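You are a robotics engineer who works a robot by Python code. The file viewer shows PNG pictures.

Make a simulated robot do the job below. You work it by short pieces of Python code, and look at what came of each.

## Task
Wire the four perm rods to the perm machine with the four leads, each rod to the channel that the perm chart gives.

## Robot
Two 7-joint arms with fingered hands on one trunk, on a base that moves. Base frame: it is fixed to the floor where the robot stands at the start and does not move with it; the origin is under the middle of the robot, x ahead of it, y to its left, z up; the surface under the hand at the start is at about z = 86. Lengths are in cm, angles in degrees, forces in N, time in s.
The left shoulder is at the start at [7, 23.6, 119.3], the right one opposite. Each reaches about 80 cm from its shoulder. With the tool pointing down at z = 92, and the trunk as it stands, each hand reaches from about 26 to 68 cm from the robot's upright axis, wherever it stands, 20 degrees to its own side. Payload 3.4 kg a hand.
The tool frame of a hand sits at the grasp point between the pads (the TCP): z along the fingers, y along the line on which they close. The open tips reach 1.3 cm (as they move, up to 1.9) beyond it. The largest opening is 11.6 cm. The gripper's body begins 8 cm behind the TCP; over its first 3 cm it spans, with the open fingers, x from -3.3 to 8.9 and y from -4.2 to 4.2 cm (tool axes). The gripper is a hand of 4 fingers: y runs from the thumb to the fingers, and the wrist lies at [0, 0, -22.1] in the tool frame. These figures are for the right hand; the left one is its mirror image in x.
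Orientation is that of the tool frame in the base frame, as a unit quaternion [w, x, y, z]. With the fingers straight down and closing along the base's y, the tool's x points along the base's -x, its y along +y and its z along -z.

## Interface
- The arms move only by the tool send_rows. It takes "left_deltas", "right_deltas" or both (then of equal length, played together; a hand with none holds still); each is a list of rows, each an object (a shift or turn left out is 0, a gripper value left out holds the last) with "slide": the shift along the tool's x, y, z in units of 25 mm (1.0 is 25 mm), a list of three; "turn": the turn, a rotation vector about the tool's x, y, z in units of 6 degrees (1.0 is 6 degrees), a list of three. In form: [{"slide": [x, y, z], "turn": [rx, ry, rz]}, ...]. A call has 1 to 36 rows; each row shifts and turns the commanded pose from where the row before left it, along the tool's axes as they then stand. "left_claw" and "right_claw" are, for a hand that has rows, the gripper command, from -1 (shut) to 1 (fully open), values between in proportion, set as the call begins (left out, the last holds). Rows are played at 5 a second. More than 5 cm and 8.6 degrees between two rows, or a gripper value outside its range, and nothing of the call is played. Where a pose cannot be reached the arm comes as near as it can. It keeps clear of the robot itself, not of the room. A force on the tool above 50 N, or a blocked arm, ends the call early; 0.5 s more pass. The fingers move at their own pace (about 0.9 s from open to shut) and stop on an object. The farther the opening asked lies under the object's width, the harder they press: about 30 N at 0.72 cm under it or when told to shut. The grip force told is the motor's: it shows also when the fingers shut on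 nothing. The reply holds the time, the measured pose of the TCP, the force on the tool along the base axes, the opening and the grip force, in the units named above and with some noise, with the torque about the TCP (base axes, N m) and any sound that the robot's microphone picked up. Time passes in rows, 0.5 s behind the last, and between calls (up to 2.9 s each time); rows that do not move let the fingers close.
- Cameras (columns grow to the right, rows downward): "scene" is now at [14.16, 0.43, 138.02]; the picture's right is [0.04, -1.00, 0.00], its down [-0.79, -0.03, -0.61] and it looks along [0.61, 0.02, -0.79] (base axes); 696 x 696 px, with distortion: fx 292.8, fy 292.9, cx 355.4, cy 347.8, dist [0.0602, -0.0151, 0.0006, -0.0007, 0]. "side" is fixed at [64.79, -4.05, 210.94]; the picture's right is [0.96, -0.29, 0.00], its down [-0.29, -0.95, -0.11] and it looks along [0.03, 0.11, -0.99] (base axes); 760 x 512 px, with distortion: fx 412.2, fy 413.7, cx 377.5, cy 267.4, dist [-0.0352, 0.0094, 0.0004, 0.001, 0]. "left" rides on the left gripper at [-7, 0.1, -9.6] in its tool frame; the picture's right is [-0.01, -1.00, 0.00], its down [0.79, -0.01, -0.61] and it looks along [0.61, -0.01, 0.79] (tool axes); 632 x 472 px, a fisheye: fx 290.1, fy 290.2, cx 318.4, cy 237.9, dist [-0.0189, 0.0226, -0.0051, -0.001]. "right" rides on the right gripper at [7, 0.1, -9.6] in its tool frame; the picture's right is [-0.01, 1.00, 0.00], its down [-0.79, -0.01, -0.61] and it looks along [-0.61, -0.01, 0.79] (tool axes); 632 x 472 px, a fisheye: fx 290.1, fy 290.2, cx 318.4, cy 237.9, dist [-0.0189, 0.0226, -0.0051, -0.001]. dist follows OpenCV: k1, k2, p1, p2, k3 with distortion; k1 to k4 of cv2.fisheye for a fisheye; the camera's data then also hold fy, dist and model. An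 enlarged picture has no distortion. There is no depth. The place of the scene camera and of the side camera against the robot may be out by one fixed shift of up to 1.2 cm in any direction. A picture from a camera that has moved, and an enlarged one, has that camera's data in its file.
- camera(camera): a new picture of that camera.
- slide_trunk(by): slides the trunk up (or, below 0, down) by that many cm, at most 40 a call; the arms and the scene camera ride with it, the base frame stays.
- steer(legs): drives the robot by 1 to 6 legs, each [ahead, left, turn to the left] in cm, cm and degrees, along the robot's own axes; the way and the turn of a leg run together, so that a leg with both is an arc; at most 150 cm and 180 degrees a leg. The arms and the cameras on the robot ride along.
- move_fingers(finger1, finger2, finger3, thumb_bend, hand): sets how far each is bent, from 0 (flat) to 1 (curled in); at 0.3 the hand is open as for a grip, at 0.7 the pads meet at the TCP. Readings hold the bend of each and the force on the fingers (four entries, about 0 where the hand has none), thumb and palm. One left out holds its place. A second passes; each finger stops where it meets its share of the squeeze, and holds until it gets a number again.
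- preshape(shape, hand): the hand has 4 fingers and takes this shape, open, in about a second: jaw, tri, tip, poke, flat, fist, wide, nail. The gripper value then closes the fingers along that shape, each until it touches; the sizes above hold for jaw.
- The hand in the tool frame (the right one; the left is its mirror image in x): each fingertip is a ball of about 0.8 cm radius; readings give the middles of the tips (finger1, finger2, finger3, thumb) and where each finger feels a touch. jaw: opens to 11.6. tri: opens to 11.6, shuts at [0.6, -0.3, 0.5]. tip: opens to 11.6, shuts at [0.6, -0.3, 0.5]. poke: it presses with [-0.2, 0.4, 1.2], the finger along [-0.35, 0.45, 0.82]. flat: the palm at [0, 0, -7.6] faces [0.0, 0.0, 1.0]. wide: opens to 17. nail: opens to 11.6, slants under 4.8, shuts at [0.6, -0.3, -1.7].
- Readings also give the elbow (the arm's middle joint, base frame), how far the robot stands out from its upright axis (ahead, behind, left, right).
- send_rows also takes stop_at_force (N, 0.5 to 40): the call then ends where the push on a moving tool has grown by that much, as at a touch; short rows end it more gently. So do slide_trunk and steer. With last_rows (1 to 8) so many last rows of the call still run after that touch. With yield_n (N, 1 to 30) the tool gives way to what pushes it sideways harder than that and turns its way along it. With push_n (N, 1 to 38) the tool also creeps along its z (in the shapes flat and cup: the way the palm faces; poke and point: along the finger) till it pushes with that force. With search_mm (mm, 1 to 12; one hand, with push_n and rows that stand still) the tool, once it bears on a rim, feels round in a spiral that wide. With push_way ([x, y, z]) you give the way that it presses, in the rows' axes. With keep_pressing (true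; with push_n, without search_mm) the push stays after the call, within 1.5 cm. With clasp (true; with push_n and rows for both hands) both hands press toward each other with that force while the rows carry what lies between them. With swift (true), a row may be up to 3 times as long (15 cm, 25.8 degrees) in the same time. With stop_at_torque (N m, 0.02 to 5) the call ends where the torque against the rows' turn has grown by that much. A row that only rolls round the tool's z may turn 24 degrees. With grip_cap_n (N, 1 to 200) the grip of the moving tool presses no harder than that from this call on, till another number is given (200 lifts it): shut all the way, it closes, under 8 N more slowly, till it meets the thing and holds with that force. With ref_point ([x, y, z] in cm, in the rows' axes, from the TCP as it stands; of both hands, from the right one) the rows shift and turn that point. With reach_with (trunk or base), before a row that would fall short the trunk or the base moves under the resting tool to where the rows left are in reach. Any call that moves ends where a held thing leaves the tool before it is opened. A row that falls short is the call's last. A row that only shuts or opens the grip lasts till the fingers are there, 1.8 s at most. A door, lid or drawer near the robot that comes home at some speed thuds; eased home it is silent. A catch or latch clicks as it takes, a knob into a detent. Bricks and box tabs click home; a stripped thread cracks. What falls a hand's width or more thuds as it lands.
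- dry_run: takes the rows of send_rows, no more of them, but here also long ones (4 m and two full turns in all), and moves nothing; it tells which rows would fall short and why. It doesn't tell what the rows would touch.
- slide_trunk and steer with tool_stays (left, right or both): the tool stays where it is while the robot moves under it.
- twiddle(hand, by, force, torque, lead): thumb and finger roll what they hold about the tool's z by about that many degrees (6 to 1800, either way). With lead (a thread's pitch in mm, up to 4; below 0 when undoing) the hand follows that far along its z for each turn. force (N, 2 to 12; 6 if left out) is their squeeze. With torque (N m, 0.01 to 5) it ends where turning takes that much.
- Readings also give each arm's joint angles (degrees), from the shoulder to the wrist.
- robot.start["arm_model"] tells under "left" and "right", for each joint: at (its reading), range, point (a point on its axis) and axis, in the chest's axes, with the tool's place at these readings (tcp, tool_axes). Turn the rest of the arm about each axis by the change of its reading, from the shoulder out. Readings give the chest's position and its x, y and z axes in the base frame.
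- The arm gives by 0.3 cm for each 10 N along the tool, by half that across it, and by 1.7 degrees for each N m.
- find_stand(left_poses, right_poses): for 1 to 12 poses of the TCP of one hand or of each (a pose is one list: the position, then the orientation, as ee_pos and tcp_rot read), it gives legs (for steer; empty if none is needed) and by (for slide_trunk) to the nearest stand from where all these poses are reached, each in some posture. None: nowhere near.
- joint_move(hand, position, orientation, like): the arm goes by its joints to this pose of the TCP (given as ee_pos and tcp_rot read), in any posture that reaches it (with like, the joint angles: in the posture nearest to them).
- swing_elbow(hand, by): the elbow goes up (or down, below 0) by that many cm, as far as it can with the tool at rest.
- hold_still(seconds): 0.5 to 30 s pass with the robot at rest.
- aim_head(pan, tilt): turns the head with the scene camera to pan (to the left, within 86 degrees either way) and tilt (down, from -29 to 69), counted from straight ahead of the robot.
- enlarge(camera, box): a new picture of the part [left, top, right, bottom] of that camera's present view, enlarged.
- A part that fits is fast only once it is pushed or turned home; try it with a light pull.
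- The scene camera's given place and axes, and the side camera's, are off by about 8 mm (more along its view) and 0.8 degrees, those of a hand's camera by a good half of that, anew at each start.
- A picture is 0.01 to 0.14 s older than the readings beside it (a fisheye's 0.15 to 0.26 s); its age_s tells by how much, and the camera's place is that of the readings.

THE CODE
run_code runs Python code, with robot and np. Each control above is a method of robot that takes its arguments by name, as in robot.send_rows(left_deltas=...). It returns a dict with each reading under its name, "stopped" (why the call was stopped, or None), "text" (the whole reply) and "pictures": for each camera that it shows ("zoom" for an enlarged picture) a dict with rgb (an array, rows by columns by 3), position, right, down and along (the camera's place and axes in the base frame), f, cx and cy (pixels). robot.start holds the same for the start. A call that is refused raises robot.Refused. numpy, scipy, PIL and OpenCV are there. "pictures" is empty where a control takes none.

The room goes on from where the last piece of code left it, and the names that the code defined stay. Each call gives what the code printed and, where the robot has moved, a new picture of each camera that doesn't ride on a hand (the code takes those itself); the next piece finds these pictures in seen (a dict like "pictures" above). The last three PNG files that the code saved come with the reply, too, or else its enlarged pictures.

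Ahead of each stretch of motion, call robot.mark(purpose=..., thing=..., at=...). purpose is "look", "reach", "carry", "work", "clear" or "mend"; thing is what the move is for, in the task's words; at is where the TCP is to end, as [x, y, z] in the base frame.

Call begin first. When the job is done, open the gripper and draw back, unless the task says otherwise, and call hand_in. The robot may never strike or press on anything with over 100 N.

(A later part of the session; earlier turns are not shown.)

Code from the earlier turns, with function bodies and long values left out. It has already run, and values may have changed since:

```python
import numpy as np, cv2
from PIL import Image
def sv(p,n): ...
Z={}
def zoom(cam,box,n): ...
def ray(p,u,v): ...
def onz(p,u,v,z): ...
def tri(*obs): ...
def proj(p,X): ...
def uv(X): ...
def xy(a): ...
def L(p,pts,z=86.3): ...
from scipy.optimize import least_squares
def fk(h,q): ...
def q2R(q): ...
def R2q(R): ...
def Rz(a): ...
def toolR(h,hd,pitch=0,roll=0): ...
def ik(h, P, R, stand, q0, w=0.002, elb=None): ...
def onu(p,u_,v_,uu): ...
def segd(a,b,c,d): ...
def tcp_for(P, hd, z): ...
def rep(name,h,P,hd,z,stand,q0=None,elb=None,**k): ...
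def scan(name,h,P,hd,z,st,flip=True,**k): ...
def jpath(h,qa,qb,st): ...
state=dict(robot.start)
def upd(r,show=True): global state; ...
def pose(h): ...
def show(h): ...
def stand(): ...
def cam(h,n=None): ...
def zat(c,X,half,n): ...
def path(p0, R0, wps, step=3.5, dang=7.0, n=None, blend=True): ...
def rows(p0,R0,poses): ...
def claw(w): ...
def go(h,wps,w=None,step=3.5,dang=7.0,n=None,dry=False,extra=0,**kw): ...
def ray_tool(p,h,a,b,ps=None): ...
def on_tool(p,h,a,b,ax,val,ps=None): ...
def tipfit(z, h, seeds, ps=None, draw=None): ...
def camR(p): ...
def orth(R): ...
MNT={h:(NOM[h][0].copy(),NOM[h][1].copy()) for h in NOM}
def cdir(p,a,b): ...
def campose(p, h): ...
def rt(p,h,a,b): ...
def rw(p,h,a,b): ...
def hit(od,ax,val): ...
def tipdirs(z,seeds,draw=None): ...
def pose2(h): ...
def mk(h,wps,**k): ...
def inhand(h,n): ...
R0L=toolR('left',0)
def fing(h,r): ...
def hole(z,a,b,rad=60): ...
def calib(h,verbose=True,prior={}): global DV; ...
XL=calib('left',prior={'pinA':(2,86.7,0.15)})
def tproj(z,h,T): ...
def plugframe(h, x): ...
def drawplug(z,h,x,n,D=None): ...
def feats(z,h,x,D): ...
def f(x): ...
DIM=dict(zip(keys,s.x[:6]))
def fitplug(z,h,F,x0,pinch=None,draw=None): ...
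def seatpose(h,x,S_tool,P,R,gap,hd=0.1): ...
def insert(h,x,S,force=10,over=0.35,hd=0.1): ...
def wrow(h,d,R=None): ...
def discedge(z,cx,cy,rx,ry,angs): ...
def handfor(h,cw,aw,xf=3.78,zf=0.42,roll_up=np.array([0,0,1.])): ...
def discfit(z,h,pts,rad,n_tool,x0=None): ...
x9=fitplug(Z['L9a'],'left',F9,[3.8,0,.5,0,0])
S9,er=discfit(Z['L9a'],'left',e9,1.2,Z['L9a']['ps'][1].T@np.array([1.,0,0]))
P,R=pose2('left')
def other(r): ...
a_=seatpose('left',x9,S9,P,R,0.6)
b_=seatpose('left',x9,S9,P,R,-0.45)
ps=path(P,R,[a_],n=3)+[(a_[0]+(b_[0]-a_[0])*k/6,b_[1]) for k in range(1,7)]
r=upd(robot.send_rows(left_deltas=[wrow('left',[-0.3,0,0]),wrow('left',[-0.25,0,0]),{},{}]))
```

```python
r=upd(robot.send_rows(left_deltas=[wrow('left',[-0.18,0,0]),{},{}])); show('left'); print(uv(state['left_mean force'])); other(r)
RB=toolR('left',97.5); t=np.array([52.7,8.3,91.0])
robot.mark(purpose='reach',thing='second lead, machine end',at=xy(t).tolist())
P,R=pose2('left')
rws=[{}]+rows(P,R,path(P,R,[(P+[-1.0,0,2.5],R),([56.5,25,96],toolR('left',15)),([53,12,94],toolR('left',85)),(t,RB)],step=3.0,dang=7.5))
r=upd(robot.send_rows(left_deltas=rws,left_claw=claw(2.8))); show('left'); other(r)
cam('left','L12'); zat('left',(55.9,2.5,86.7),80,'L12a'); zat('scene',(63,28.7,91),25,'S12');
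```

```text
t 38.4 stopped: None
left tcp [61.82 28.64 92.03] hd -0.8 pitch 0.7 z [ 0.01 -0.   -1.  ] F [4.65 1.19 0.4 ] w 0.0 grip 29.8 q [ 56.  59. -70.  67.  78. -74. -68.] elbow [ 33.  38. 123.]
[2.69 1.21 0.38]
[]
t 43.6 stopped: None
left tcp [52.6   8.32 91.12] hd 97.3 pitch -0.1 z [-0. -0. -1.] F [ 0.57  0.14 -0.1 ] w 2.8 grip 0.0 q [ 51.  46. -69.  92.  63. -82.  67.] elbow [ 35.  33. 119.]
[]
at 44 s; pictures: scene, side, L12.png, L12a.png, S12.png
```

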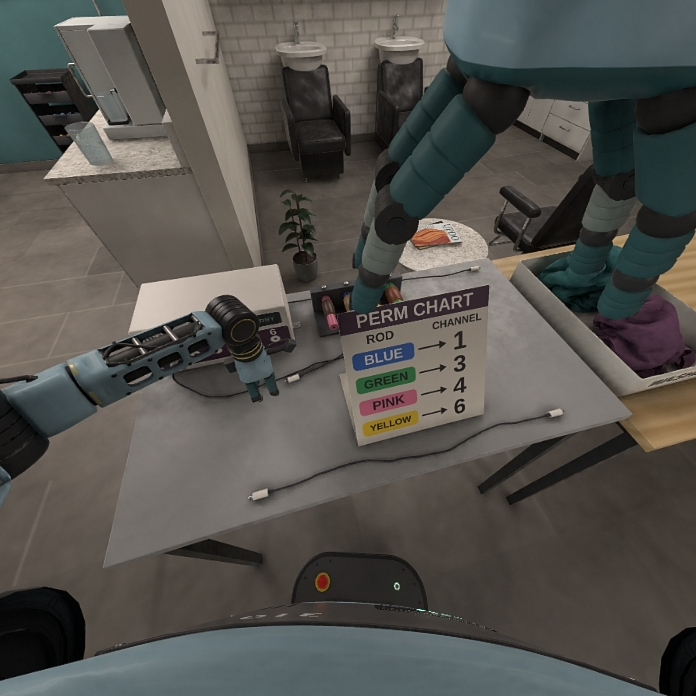

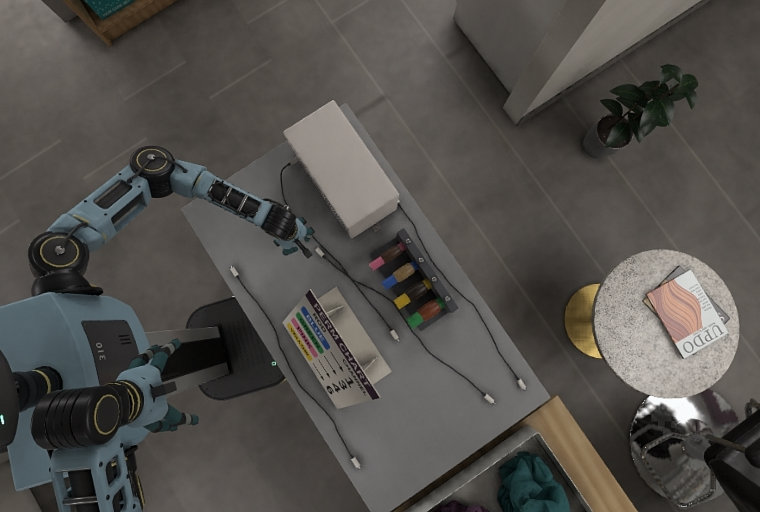

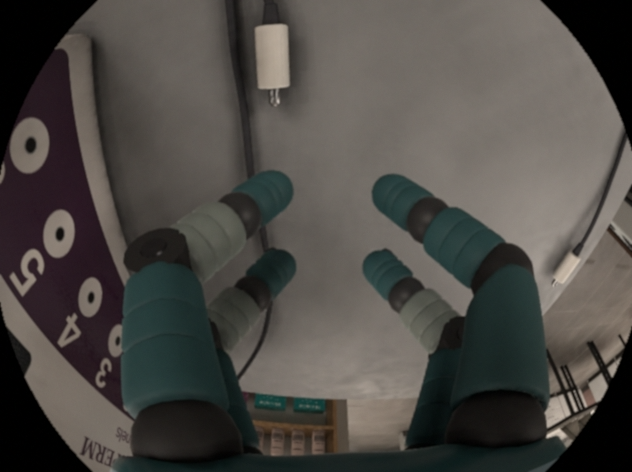

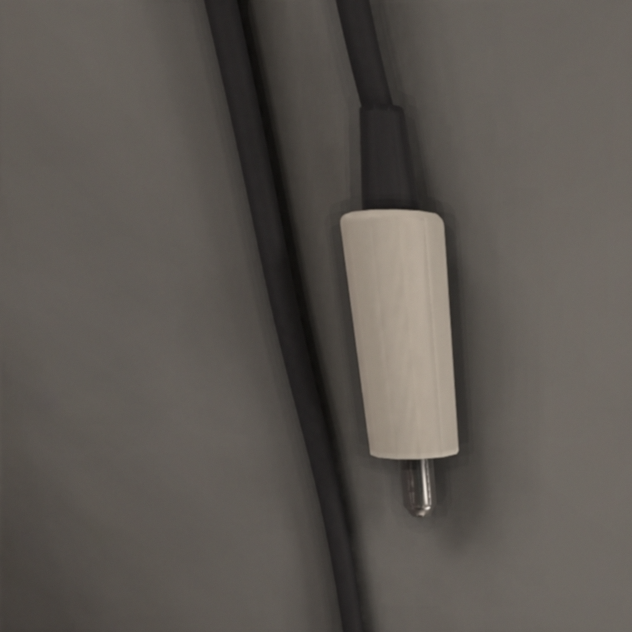

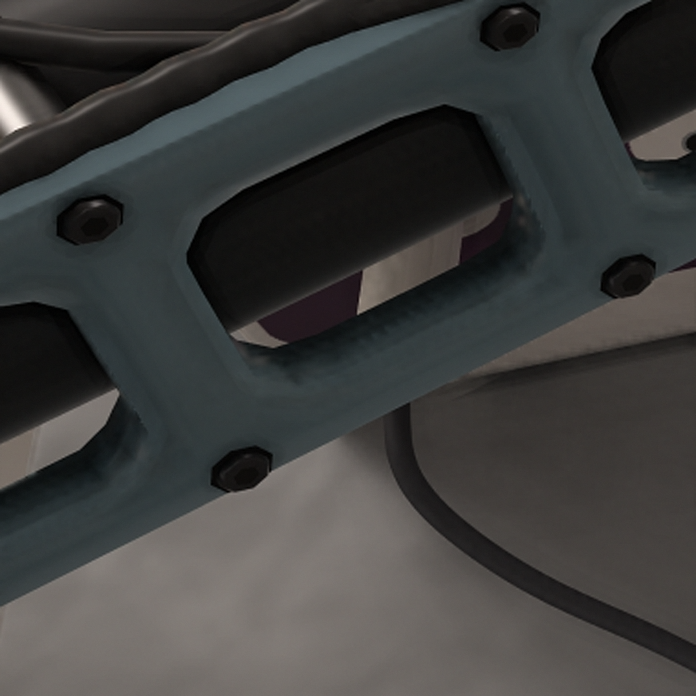

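```python
ZP=86.72
def lying(z,h,F,zp=None):
    P,R=pose2(h); zp=ZP if zp is None else zp
    def X(x):
        cw=np.array([x[0],x[1],zp]); aw=np.array([np.cos(np.radians(x[2])),np.sin(np.radians(x[2])),0]); c=R.T@(cw-P); a=R.T@aw; s=1 if h=='left' else -1
        return [*c,np.degrees(np.arctan2(a[1],s*a[0])),np.degrees(np.arcsin(-a[2]))]
    f0=R[:,0]*(1 if h=='left' else -1); c0=hit((P+R@MNT[h][0],R@rt(z,h,(F['fl']+F['fr'])/2,F['fb'])[1]),2,zp)
    s=least_squares(lambda x:[feats(z,h,X(x),DIM)[k]-v for k,v in F.items()],[c0[0],c0[1],np.degrees(np.arctan2(f0[1],f0[0]))])
    print('front',s.x,'res',s.fun.round(1)); x=s.x
    return np.array([x[0],x[1],zp]),np.array([np.cos(np.radians(x[2])),np.sin(np.radians(x[2])),0])
cB,aB=lying(Z['L12a'],'left',dict(et=104,el=360,er=402,bt=209,bl=341,br=444,fb=460,fl=370,fr=459,pb=518,px=421))
P,R=pose2('left'); Z['L12']['ps']=(P,R); Z['L12a']['ps']=(P,R)
print([hit(rw(Z['L12'],'left',a,b),2,86.2) for a,b in [(231,0),(238,70),(248,140),(253,175),(265,240),(268,315),(245,368)]])
print([hit(rw(Z['L12'],'left',a,b),2,91.5) for a,b in [(31,145),(60,233),(90,297)]])
```

```text
front [55.61  3.52 98.65] res [-2.8 -1.3  1.3  7.  -0.8  0.1 -3.8  0.7  0.4 -1.7 -0.4]
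[array([58.06, -0.41, 86.2 ]), array([57.43,  2.95, 86.2 ]), array([56.76,  6.43, 86.2 ]), array([56.43,  8.35, 86.2 ]), array([55.63, 12.58, 86.2 ]), array([55.3 , 20.03, 86.2 ]), array([57.72, 30.26, 86.2 ])]
[array([65.75,  4.73, 91.5 ]), array([65.76,  9.44, 91.5 ]), array([65.88, 14.27, 91.5 ])]
at 44 s; pictures: none, as the robot has not moved
```

```python
G,RG=handfor('left',cB,aB); G[2]=87.32
robot.mark(purpose='reach',thing='second lead, machine end',at=xy([G[0],G[1],87.15]).tolist())
P,R=pose2('left')
w1=np.array([P[0]+0.2,8.2,87.35]); w2=G+aB*8.0
ps=path(P,R,[(w1,RG)],n=4)+path(w1,RG,[(w2,RG)],n=3)+path(w2,RG,[(G,RG)],n=7)
r=upd(robot.send_rows(left_deltas=rows(P,R,ps))); show('left'); fing('left',r)
cam('left','L13'); inhand('left','L13a');
```

```text
t 46.8 stopped: None
left tcp [56.23 -0.13 87.44] hd 98.5 pitch -0.2 z [-0. -0. -1.] F [ 0.58 -0.49 -0.5 ] w 2.88 grip 0.1 q [ 55.  24. -72.  64.  60. -78.  64.] elbow [ 37.  23. 117.]
[[-1.89, 2.13, 0.4], [1.87, 2.22, 0.49], [1.87, -2.2, 0.42], [-1.78, -2.2, 0.53]] [0.1, 0.1, 0.0, 0.0, 0.0, 0.0] []
at 47 s; pictures: scene, side, L13.png, L13a.png
```

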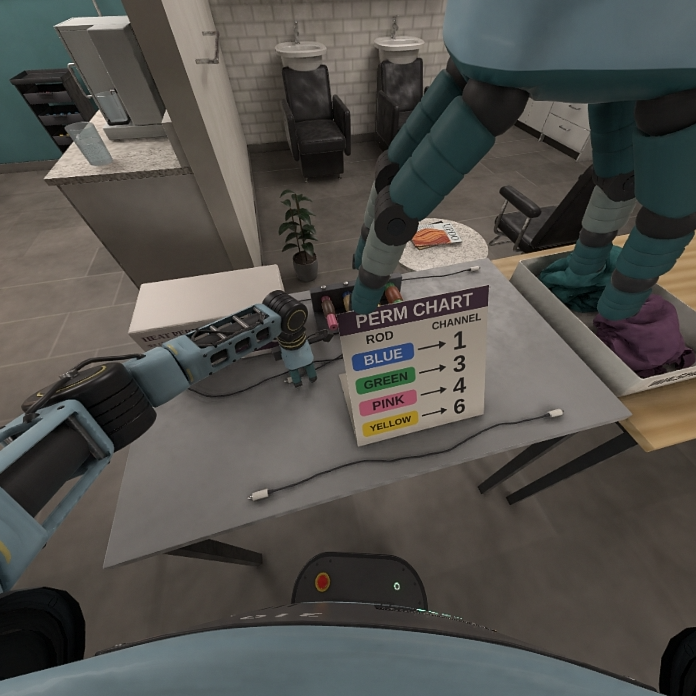

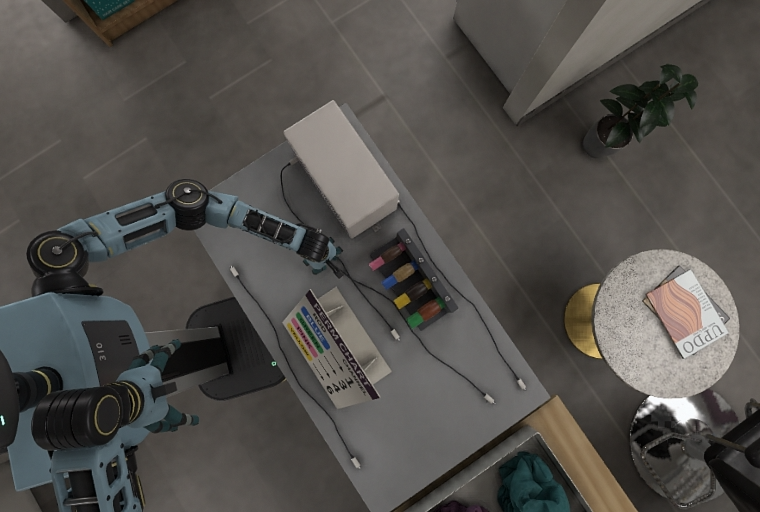

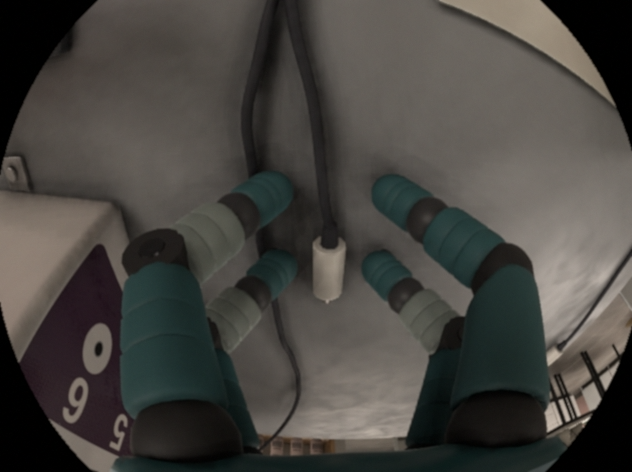

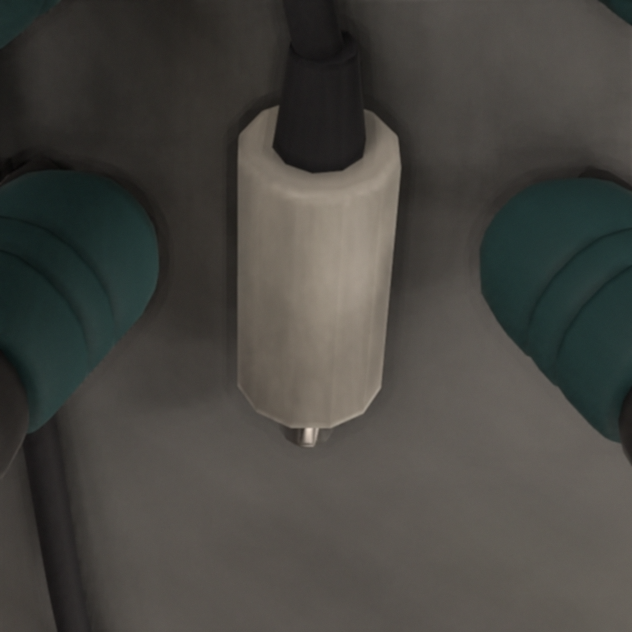

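```python
x13=fitplug(Z['L13a'],'left',dict(eb=62,el=289,er=360,kb=173,kl=273,kr=366,bl=237,br=401,fb=429,fl=237,fr=383,pb=447,px=308),[3.8,0,.7,0,0])
def touchgrip(h,dx=0,dy=0,dz=0.5):
    rw_=[{'slide':[dx/2.5,dy/2.5,0.1/2.5]}]+[{'slide':[0,0,(dz-0.1)/3/2.5]}]*3
    r=upd(robot.send_rows(**{h+'_deltas':rw_},stop_at_force=3)); show(h); print(state[h+'_finger forces'])
    return r
touchgrip('left',dx=x13[0]-3.8,dz=0.55)
inhand('left','L14a');
```

```text
plug [ 3.4   0.01  0.6  -0.08  0.96] sd [0.05 0.01 0.04 0.13 0.42] rms 0.89 pin tip [4.36 0.01 0.59]
t 47.9 stopped: stopped in row 3 (left hand): the force on the tool changed by as much as was asked; the commanded pose now lies on the row's line, as far along as the tool got
left tcp [56.31 -0.6  87.43] hd 98.6 pitch -0.1 z [ 0. -0. -1.] F [ 0.2  -0.37  0.8 ] w 2.88 grip 0.1 q [ 55.  24. -72.  64.  60. -78.  64.] elbow [ 37.  22. 117.]
[0.0, 0.0, 0.0, 0.0, 0.0, 0.0]
at 48 s; pictures: scene, side, L14a.png
```

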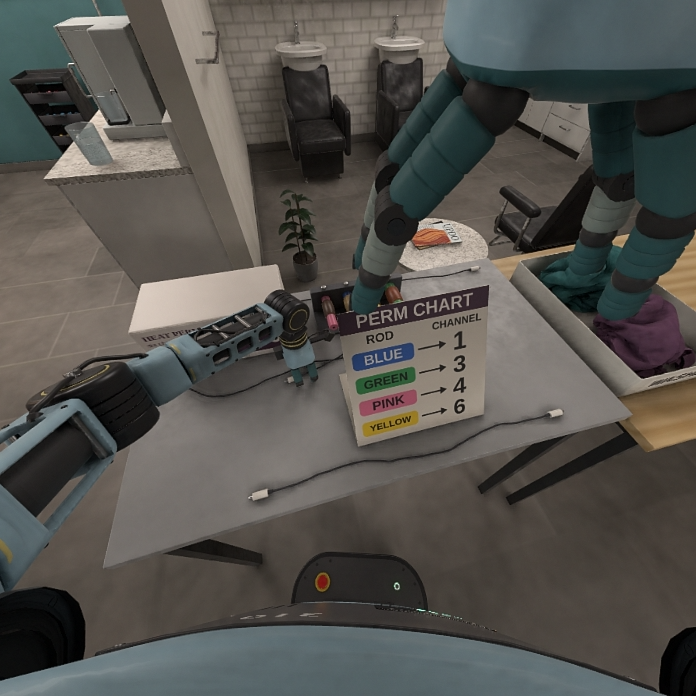

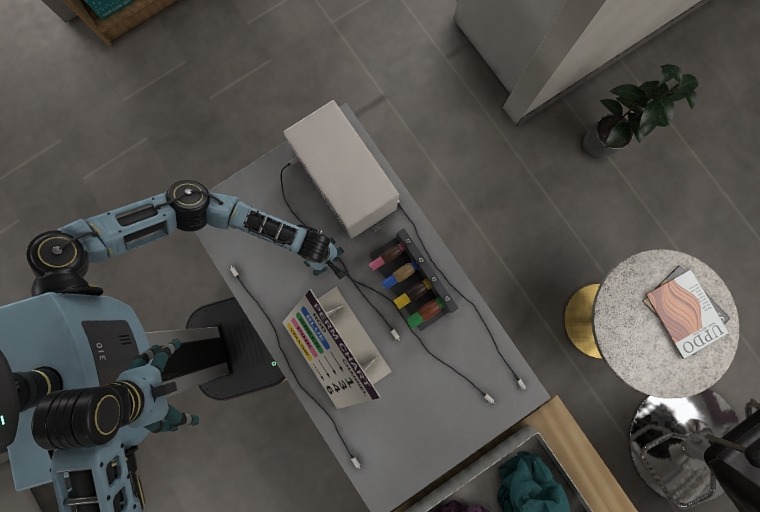

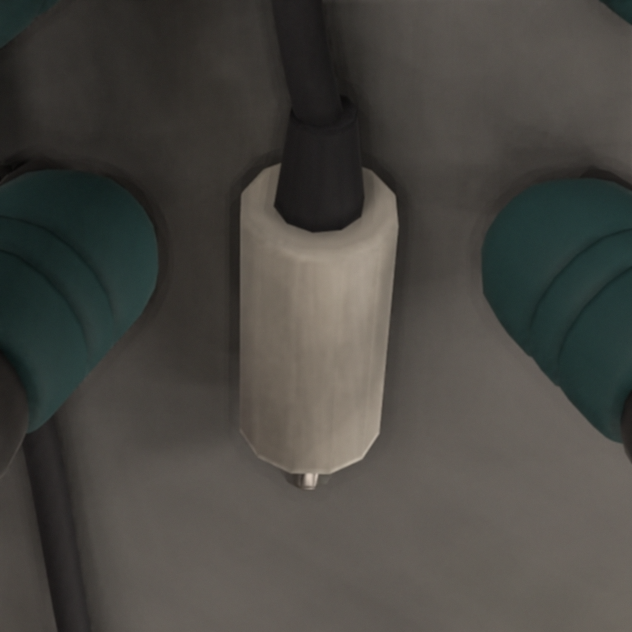

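```python
x14=fitplug(Z['L14a'],'left',dict(eb=132,el=289,er=358,kb=232,kl=274,kr=363,bl=241,br=398,fb=474,fl=239,fr=381,pb=490,px=308),[3.8,0,.7,0,0])
r=upd(robot.send_rows(left_deltas=[{'slide':[(x14[0]-3.8)/2.5,0,0.2/2.5]},{},{},{}],left_claw=-1)); show('left'); fing('left',r)
inhand('left','L15a');
```

```text
plug [ 4.16 -0.02  0.69 -0.1   1.27] sd [0.06 0.01 0.05 0.13 0.42] rms 0.66 pin tip [ 5.12 -0.02  0.67]
t 49.2 stopped: None
left tcp [56.33 -0.37 87.43] hd 98.6 pitch -0.3 z [ 0.   -0.01 -1.  ] F [-0.49  0.78  8.2 ] w 0.27 grip 0.0 q [ 55.  24. -72.  64.  60. -78.  63.] elbow [ 37.  22. 117.]
[[-1.93, 0.97, 0.41], [1.89, 1.48, 0.51], [1.92, -1.51, 0.49], [-1.83, -0.81, 0.49]] [3.9, 0.1, 0.0, 0.0, 4.2, 0.1] ['left_touch: [[-1.71, 1.03, 1.56], -, -, [-1.92, -0.85, 1.46]]']
at 49 s; pictures: scene, side, L15a.png
```

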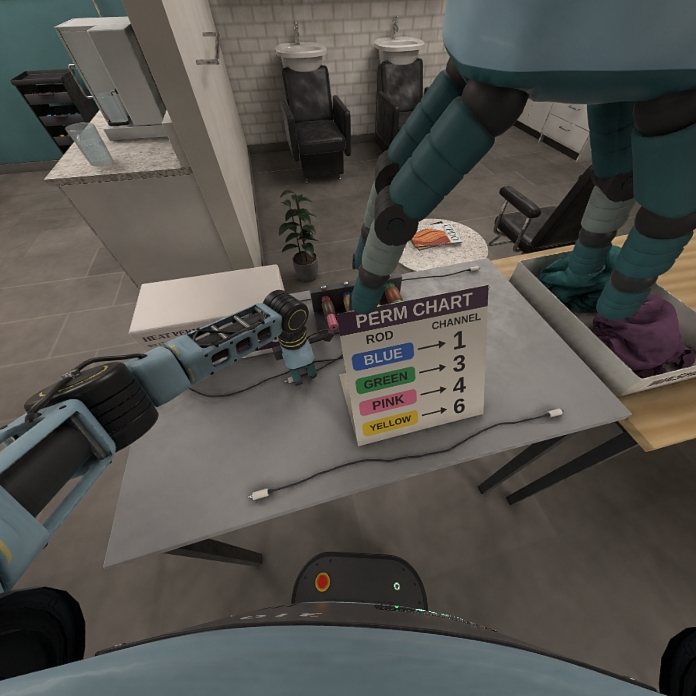

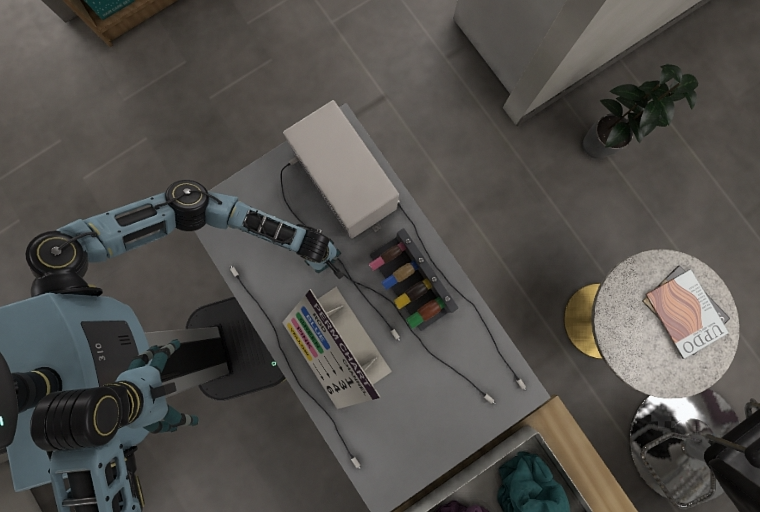

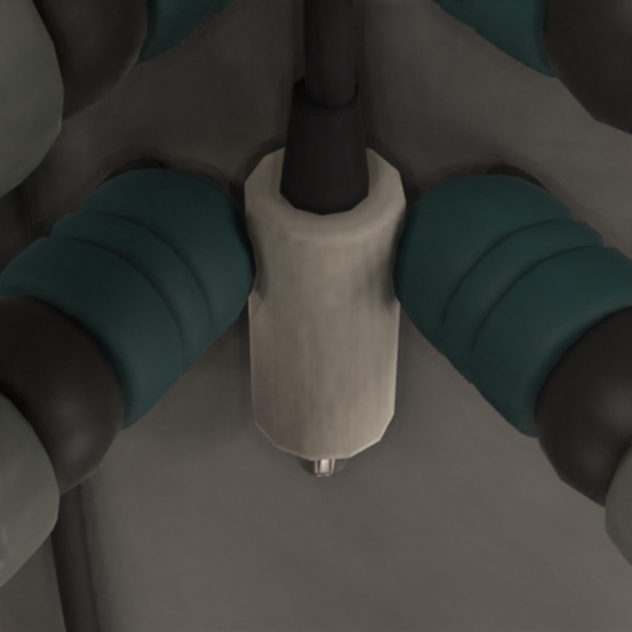

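```python
r=upd(robot.send_rows(left_deltas=[{}],left_claw=-1)); show('left'); fing('left',r)
inhand('left','L16a');
```

```text
t 50.1 stopped: None
left tcp [56.3  -0.37 87.43] hd 98.6 pitch -0.1 z [ 0. -0. -1.] F [-0.57 -0.14  8.2 ] w 0.16 grip 30.3 q [ 55.  24. -72.  64.  60. -78.  63.] elbow [ 37.  22. 117.]
[[-1.9, 0.64, 0.42], [1.94, 0.97, 0.42], [1.86, -1.07, 0.38], [-1.83, -0.42, 0.31]] [0.1, 25.9, 27.6, 0.1, 0.0, 0.1] ['left_touch: [-, [1.73, 0.63, 0.51], [1.81, -0.73, 0.47], -]']
at 50 s; pictures: scene, side, L16a.png
```

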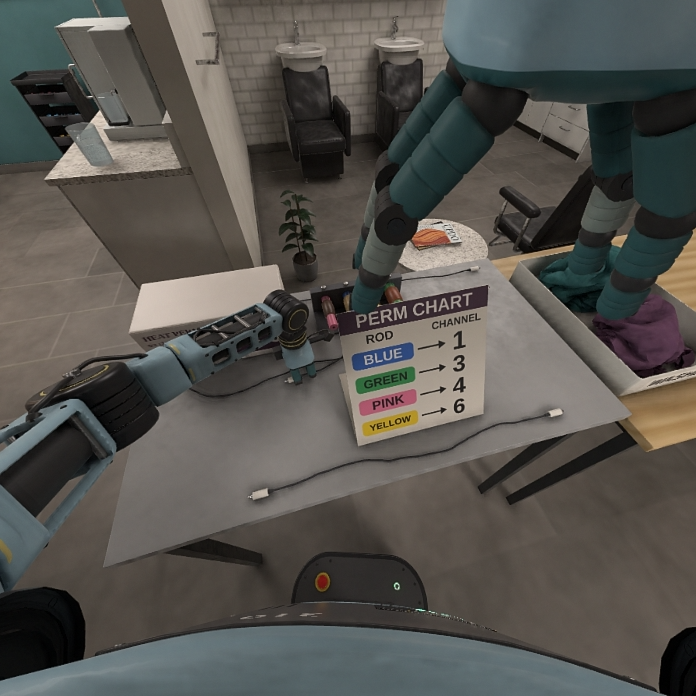

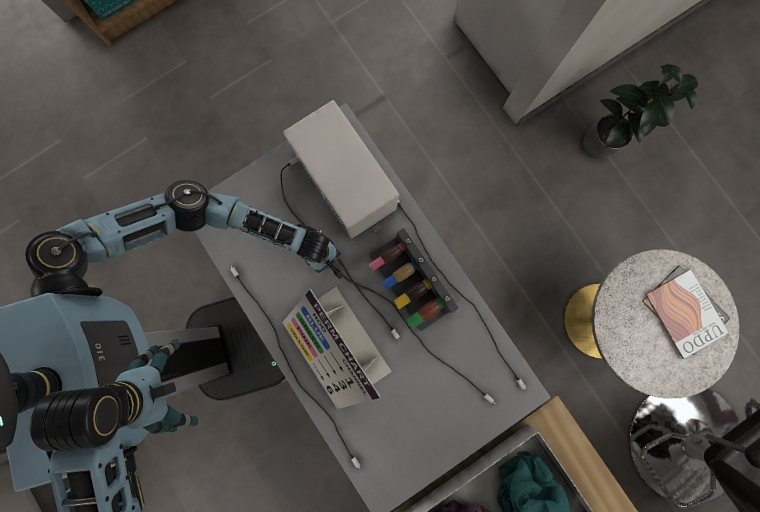

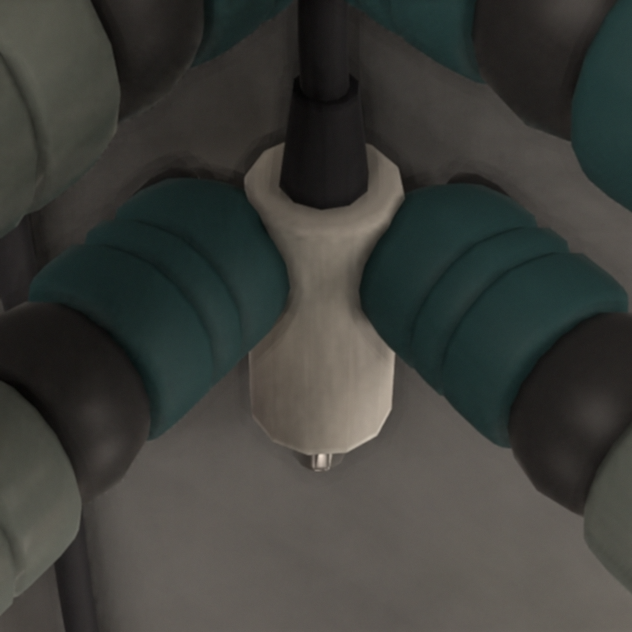

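```python
x16=fitplug(Z['L16a'],'left',dict(eb=103,el=293,er=359,kb=209,kl=279,kr=369,bl=244,br=404,fb=455,fl=251,fr=394,pb=472,px=321),[3.8,0,.7,0,0])
t=np.array([58.9,19.2,92.2])
robot.mark(purpose='carry',thing='second lead to channel 3',at=xy(t).tolist())
P,R=pose2('left')
r=go('left',[(P+[0,0.3,2.0],R),([55.8,10,92.5],toolR('left',70)),([57,18.5,92.3],toolR('left',15)),(t,R0L)],step=2.2,dang=7); fing('left',r)
cam('left','L17'); inhand('left','L17a');
```

```text
plug [ 3.89 -0.12  0.7  -1.61  1.38] sd [0.06 0.01 0.05 0.13 0.42] rms 0.84 pin tip [ 4.85 -0.15  0.68]
t 54.3 stopped: None
left tcp [58.89 19.27 92.1 ] hd 0.4 pitch -0.1 z [-0.  0. -1.] F [-0.02 -0.41  0.  ] w 0.04 grip 4.8 q [ 56.  55. -72.  79.  73. -76. -50.] elbow [ 34.  36. 122.]
["left joints allow a turn about the tool's z of: [120.0, -220.0]"]
[[-2.01, 0.7, 0.51], [1.91, 1.09, 0.37], [1.9, -1.16, 0.39], [-1.81, -0.4, 0.41]] [0.1, 3.7, 3.4, 0.1, 0.0, 0.1] ['left_touch: [-, [1.78, 0.57, 0.73], [1.91, -0.79, 0.7], -]']
at 54 s; pictures: scene, side, L17.png, L17a.png
```

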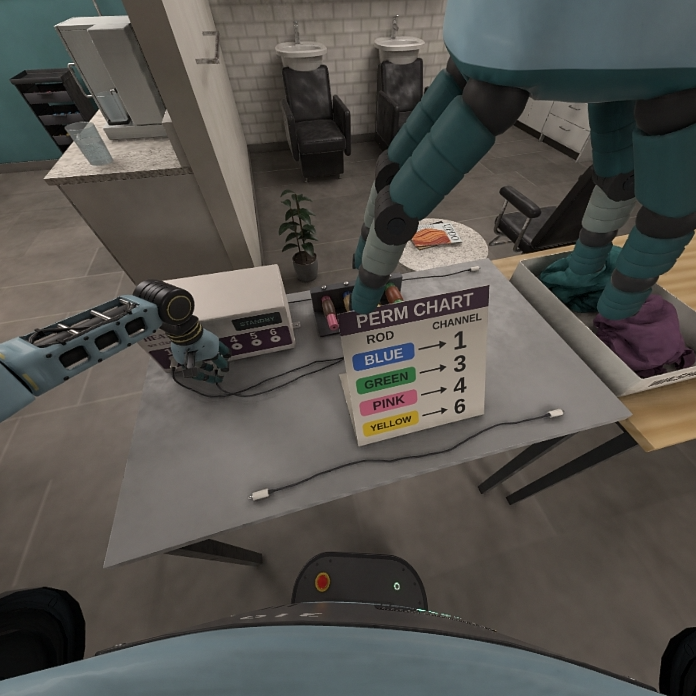

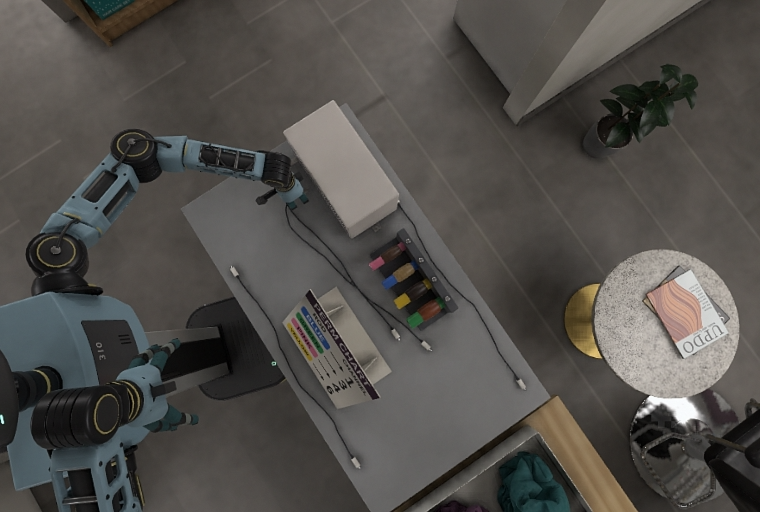

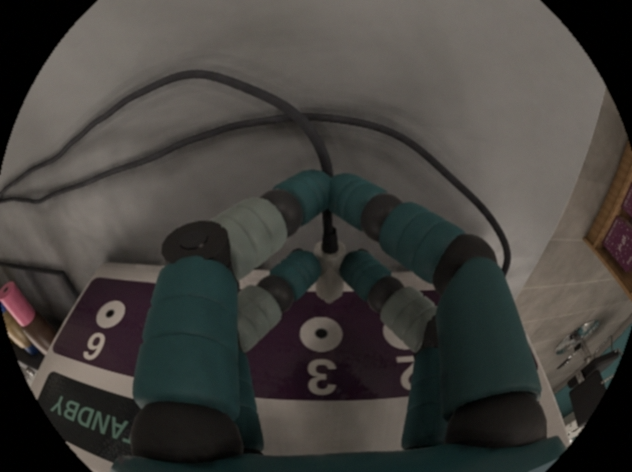

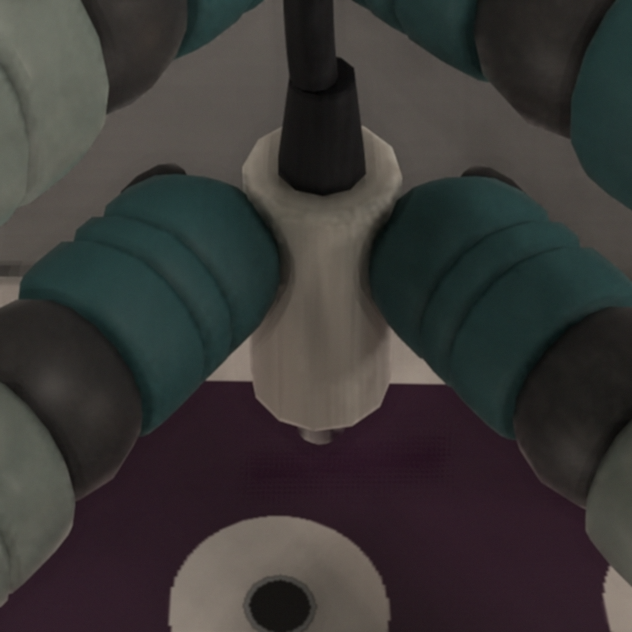

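```python
x17=fitplug(Z['L17a'],'left',dict(eb=92,el=287,er=355,kb=194,kl=278,kr=366,bl=243,br=402,fb=431,fl=253,fr=390,pb=445,px=317),[3.8,0,.9,0,0])
zz=zoom('left',[285,295,365,375],'L17b'); zz['ps']=Z['L17a']['ps']
P,R=pose2('left'); print('bundle',R.T@(XL['c3']-P))
def findhole(z,h,guess_tool,rad=50):
    a,b=tproj(z,h,guess_tool)[0]; return hole(z,a,b,rad)
hx,hy,n=findhole(zz,'left',R.T@(XL['c3']-P),70); print(hx,hy,n)
def discauto(z,h,S,R,rad=1.2,angs=np.linspace(0,350,36),sign=-1,draw=None):
    n=R.T@np.array([1.,0,0]); e1=R.T@np.array([0,1.,0]); e2=R.T@np.array([0,0,1.])
    g=cv2.GaussianBlur(z['rgb'][...,1].astype(np.float32),(0,0),1.0); vis=z['rgb'].copy()
    for it in range(2):
        pts=[]
        for a in np.radians(angs):
            rr=np.linspace(0.82,1.18,80)*rad; p=tproj(z,h,S+rr[:,None]*(np.cos(a)*e1+np.sin(a)*e2)).astype(np.float32)
            if p.min()<2 or p.max()>629: continue
            pr=cv2.remap(g,p[None,:,0].copy(),p[None,:,1].copy(),cv2.INTER_LINEAR)[0]; gr=np.gradient(pr); k=np.argmax(sign*gr) if sign else np.argmax(abs(gr)); pts.append(p[k])
        S,er=discfit(z,h,pts,rad,n,x0=S)
    if draw:
        for a,b in pts: cv2.circle(vis,(int(a),int(b)),1,(255,0,0),-1)
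        Image.fromarray(vis).save(draw)
    return S,er
S17,er=discauto(zz,'left',hit(rt(zz,'left',hx,hy),0,(R.T@(XL['c3']-P))[0]),R,draw='a.png'); print(S17,er, hit(rt(zz,'left',hx,hy),0,S17[0]))
```

```text
plug [ 3.9  -0.12  1.02 -1.81 -0.79] sd [0.06 0.01 0.05 0.13 0.42] rms 1.21 pin tip [ 4.87 -0.15  1.03]
bundle [6.84 0.19 0.48]
287.92807129217056 283.8979418629323 4713
[6.98 0.24 0.43] 0.01 [6.98 0.23 0.45]
at 54 s; pictures: L17b.png, a.png
```

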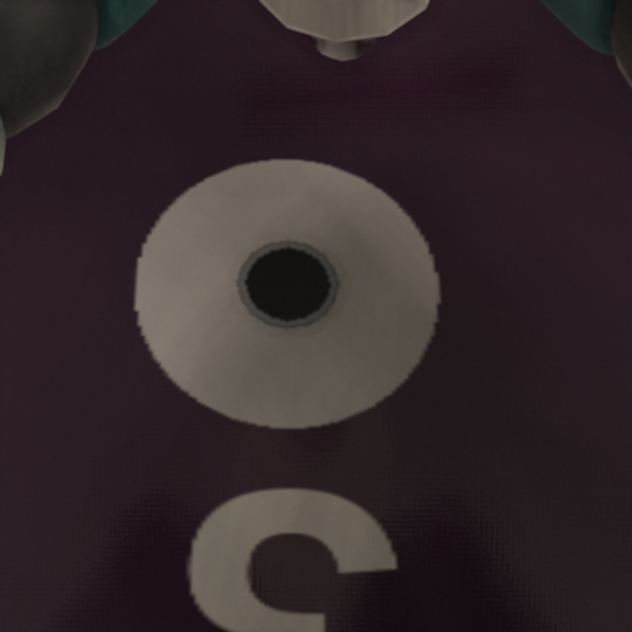

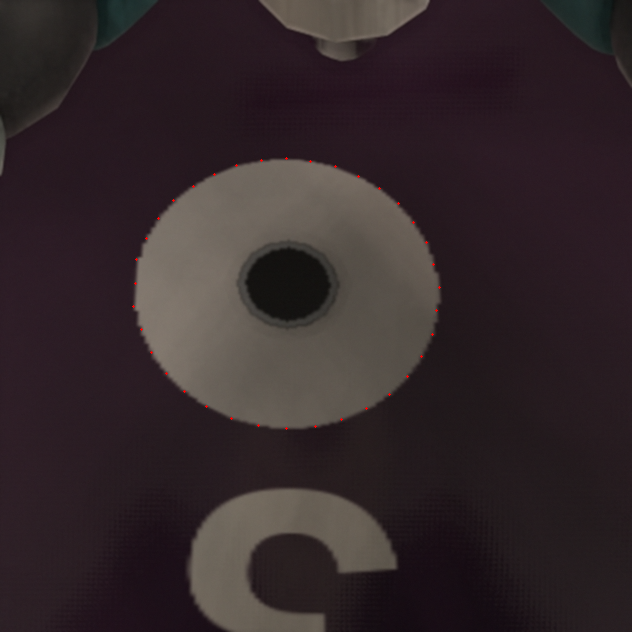

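```python
def start_in(h,x,S,gap=0.45,force=3.5,hd=0.1,what=''):
    P,R=pose2(h); a=seatpose(h,x,S,P,R,1.45,hd); b=seatpose(h,x,S,P,R,gap,hd)
    robot.mark(purpose='work',thing=what,at=xy(b[0]).tolist())
    n0=max(2,int(np.ceil(np.linalg.norm(a[0]-P)/0.5)))
    ps=path(P,R,[a],n=n0)+[(a[0]+(b[0]-a[0])*k/4,b[1]) for k in range(1,5)]
    r=upd(robot.send_rows(**{h+'_deltas':rows(P,R,ps)},stop_at_force=force)); show(h); fing(h,r); other(r)
    print('aim',b[0],'now',pose2(h)[0]); return P+R@np.array(S)
SW=start_in('left',x17,[6.96,0.23,0.44],what='second plug into channel 3')
inhand('left','L18a');
```

```text
t 56.9 stopped: stopped in row 8 (left hand): the force on the tool changed by as much as was asked; the commanded pose now lies on the row's line, as far along as the tool got
left tcp [61.34 19.05 92.59] hd -1.7 pitch 1.1 z [ 0.02  0.   -1.  ] F [-1.29 -0.44  0.8 ] w 0.04 grip 5.1 q [ 58.  52. -72.  73.  73. -77. -55.] elbow [ 35.  35. 122.]
[[-2.01, 0.7, 0.51], [1.91, 1.09, 0.37], [1.9, -1.16, 0.39], [-1.81, -0.4, 0.41]] [0.1, 3.5, 3.1, 0.0, 0.1, 0.0] ['left_touch: [-, [1.82, 0.5, 0.68], [1.93, -0.6, 0.72], -]']
["stopped in row 8 (left hand): the force on the tool changed by as much as was asked; the commanded pose now lies on the row's line, as far along as the tool got"]
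aim [61.45 19.15 92.52] now [61.29 19.16 92.46]
at 57 s; pictures: scene, side, L18a.png
```

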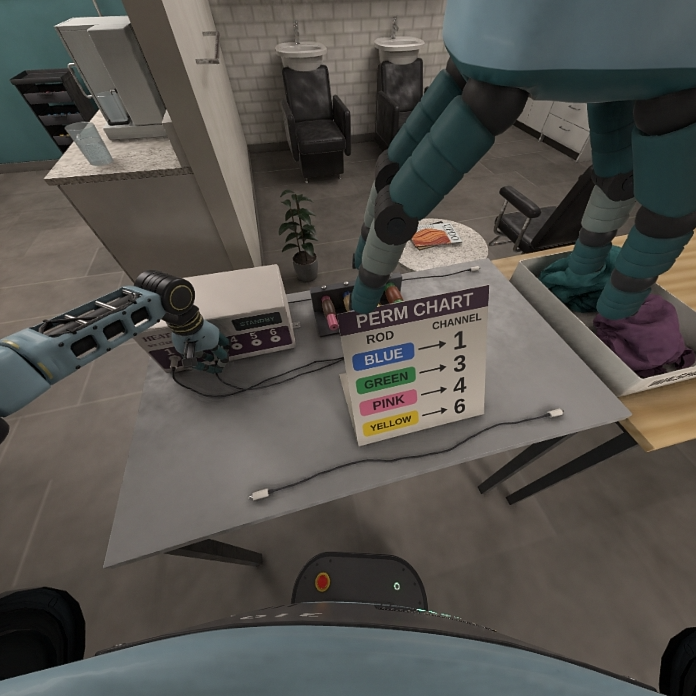

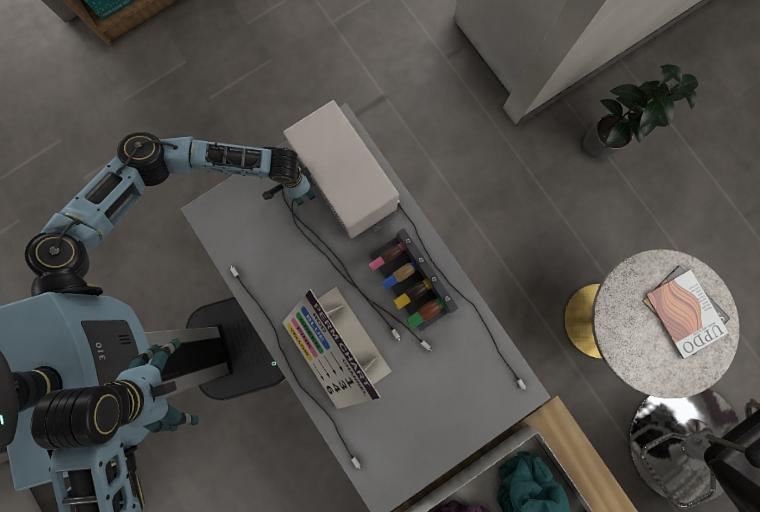

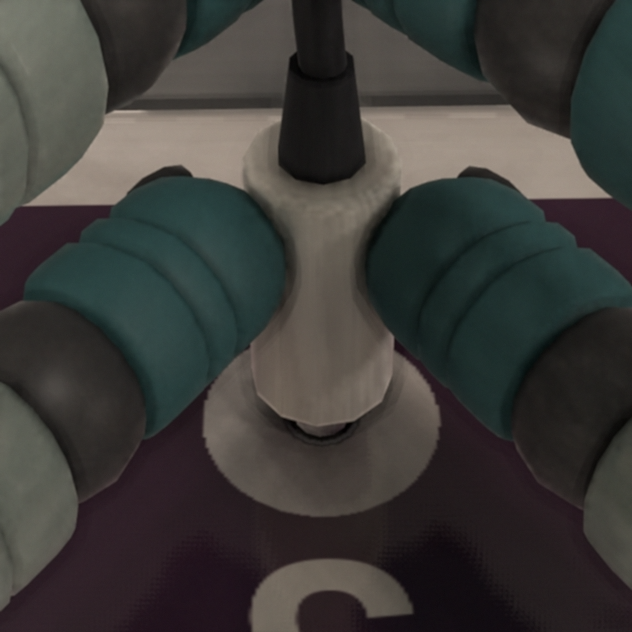

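```python
def regrip_open(h,SW,gap=0.6,droop=7.0,hd=0.0,w=2.0):
    aw=np.array([np.cos(np.radians(droop))*np.cos(np.radians(hd)),np.cos(np.radians(droop))*np.sin(np.radians(hd)),np.sin(np.radians(droop))])
    cw=np.array(SW)+[-gap,0,-0.02]; P,R=pose2(h); Pn,Rn=handfor(h,cw,aw,xf=3.8,zf=0.40)
    r=upd(robot.send_rows(**{h+'_deltas':[{}]+rows(P,R,path(P,R,[(Pn,Rn)],n=2)),h+'_claw':claw(w)})); show(h); other(r)
P,R=pose2('left')
S18,er=discauto(Z['L18a'],'left',R.T@(SW-P),R,angs=np.linspace(0,180,19),draw='a.png'); print(S18,er,P+R@S18,SW)
x18=fitplug(Z['L18a'],'left',dict(eb=79,el=289,er=355,kb=184,kl=278,kr=366,bl=243,br=401,fb=425,fl=252,fr=393),[3.8,0,.9,0,0])
regrip_open('left',P+R@S18,hd=-1)
inhand('left','L19a');
```

```text
[ 4.5  -0.14  1.01] 0.011 [65.81 19.17 91.53] [65.82 19.16 91.55]
plug [ 3.82 -0.13  1.01 -2.14  0.24] sd [0.06 0.01 0.05 0.16 0.62] rms 0.89 pin tip [ 4.79 -0.17  1.01]
t 59.5 stopped: None
left tcp [61.21 19.13 91.36] hd -1.1 pitch 6.7 z [ 0.12 -0.01 -0.99] F [-0.22  1.01  0.1 ] w 1.92 grip 0.1 q [ 56.  55. -72.  79.  69. -70. -50.] elbow [ 34.  36. 122.]
[]
at 60 s; pictures: scene, side, a.png, L19a.png
```

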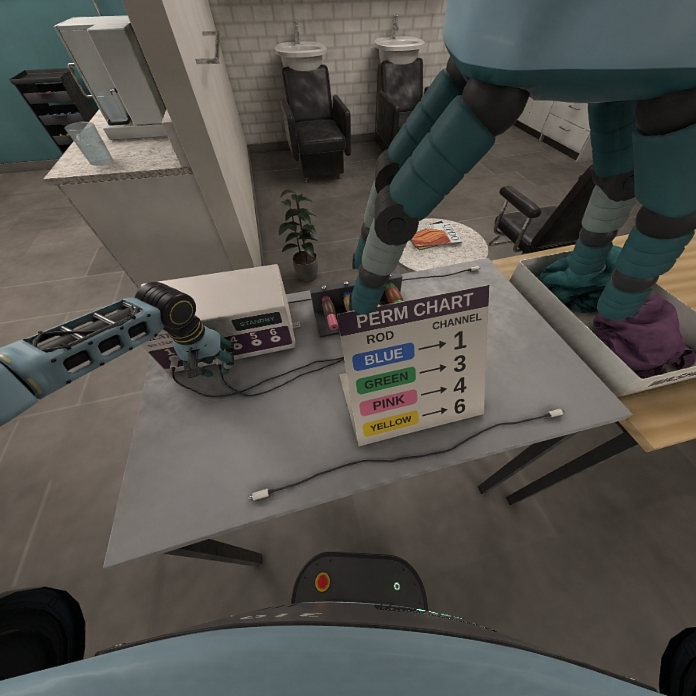

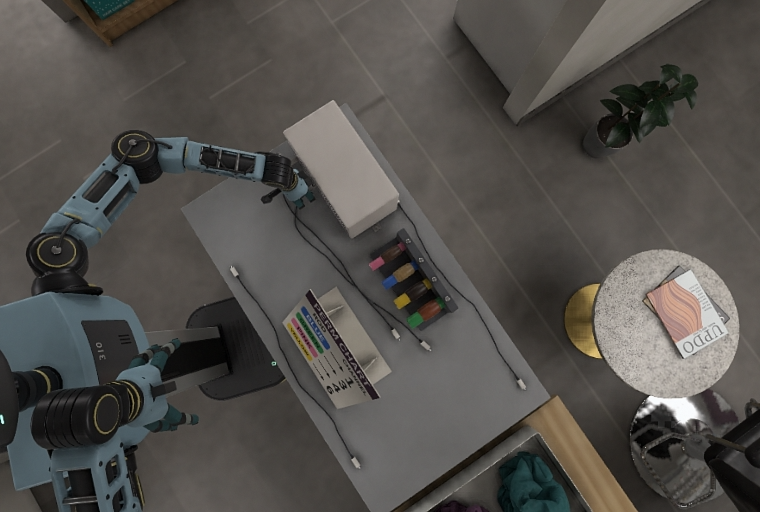

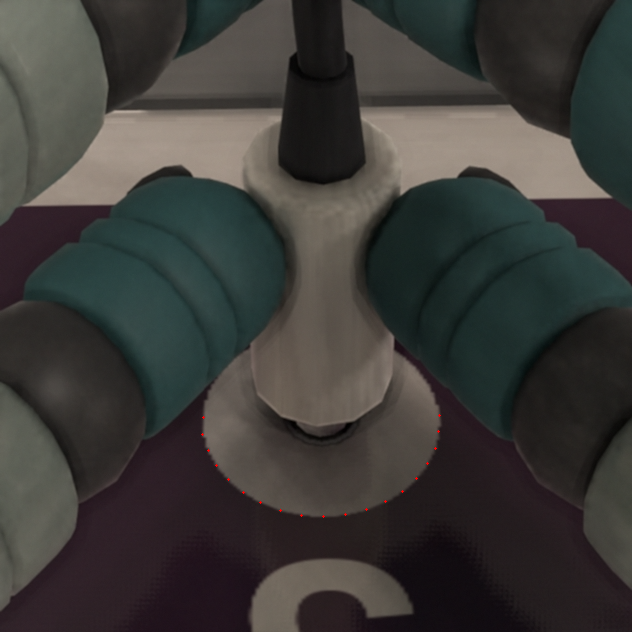

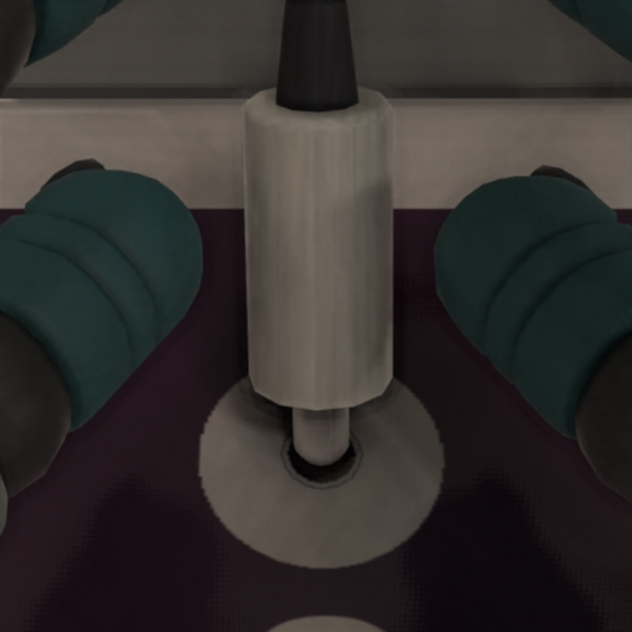

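```python
zz=zoom('left',[265,190,395,330],'L19b'); cam('left','L19'); zat('scene',(63,19.2,90.5),25,'S19');
x19=fitplug(Z['L19a'],'left',dict(kb=111,kl=276,kr=358,bl=244,br=395,fb=410,fl=250,fr=392,pb=466,px=321),[3.6,0,.9,0,20])
P,R=pose2('left'); print(R.T@(SW-P))
```

```text
plug [ 3.68 -0.11  0.82 -2.04 21.69] sd [0.05 0.01 0.04 0.18 0.75] rms 0.75 pin tip [ 4.57 -0.14  0.47]
[ 4.52 -0.07  0.39]
at 60 s; pictures: L19b.png, L19.png, S19.png
```

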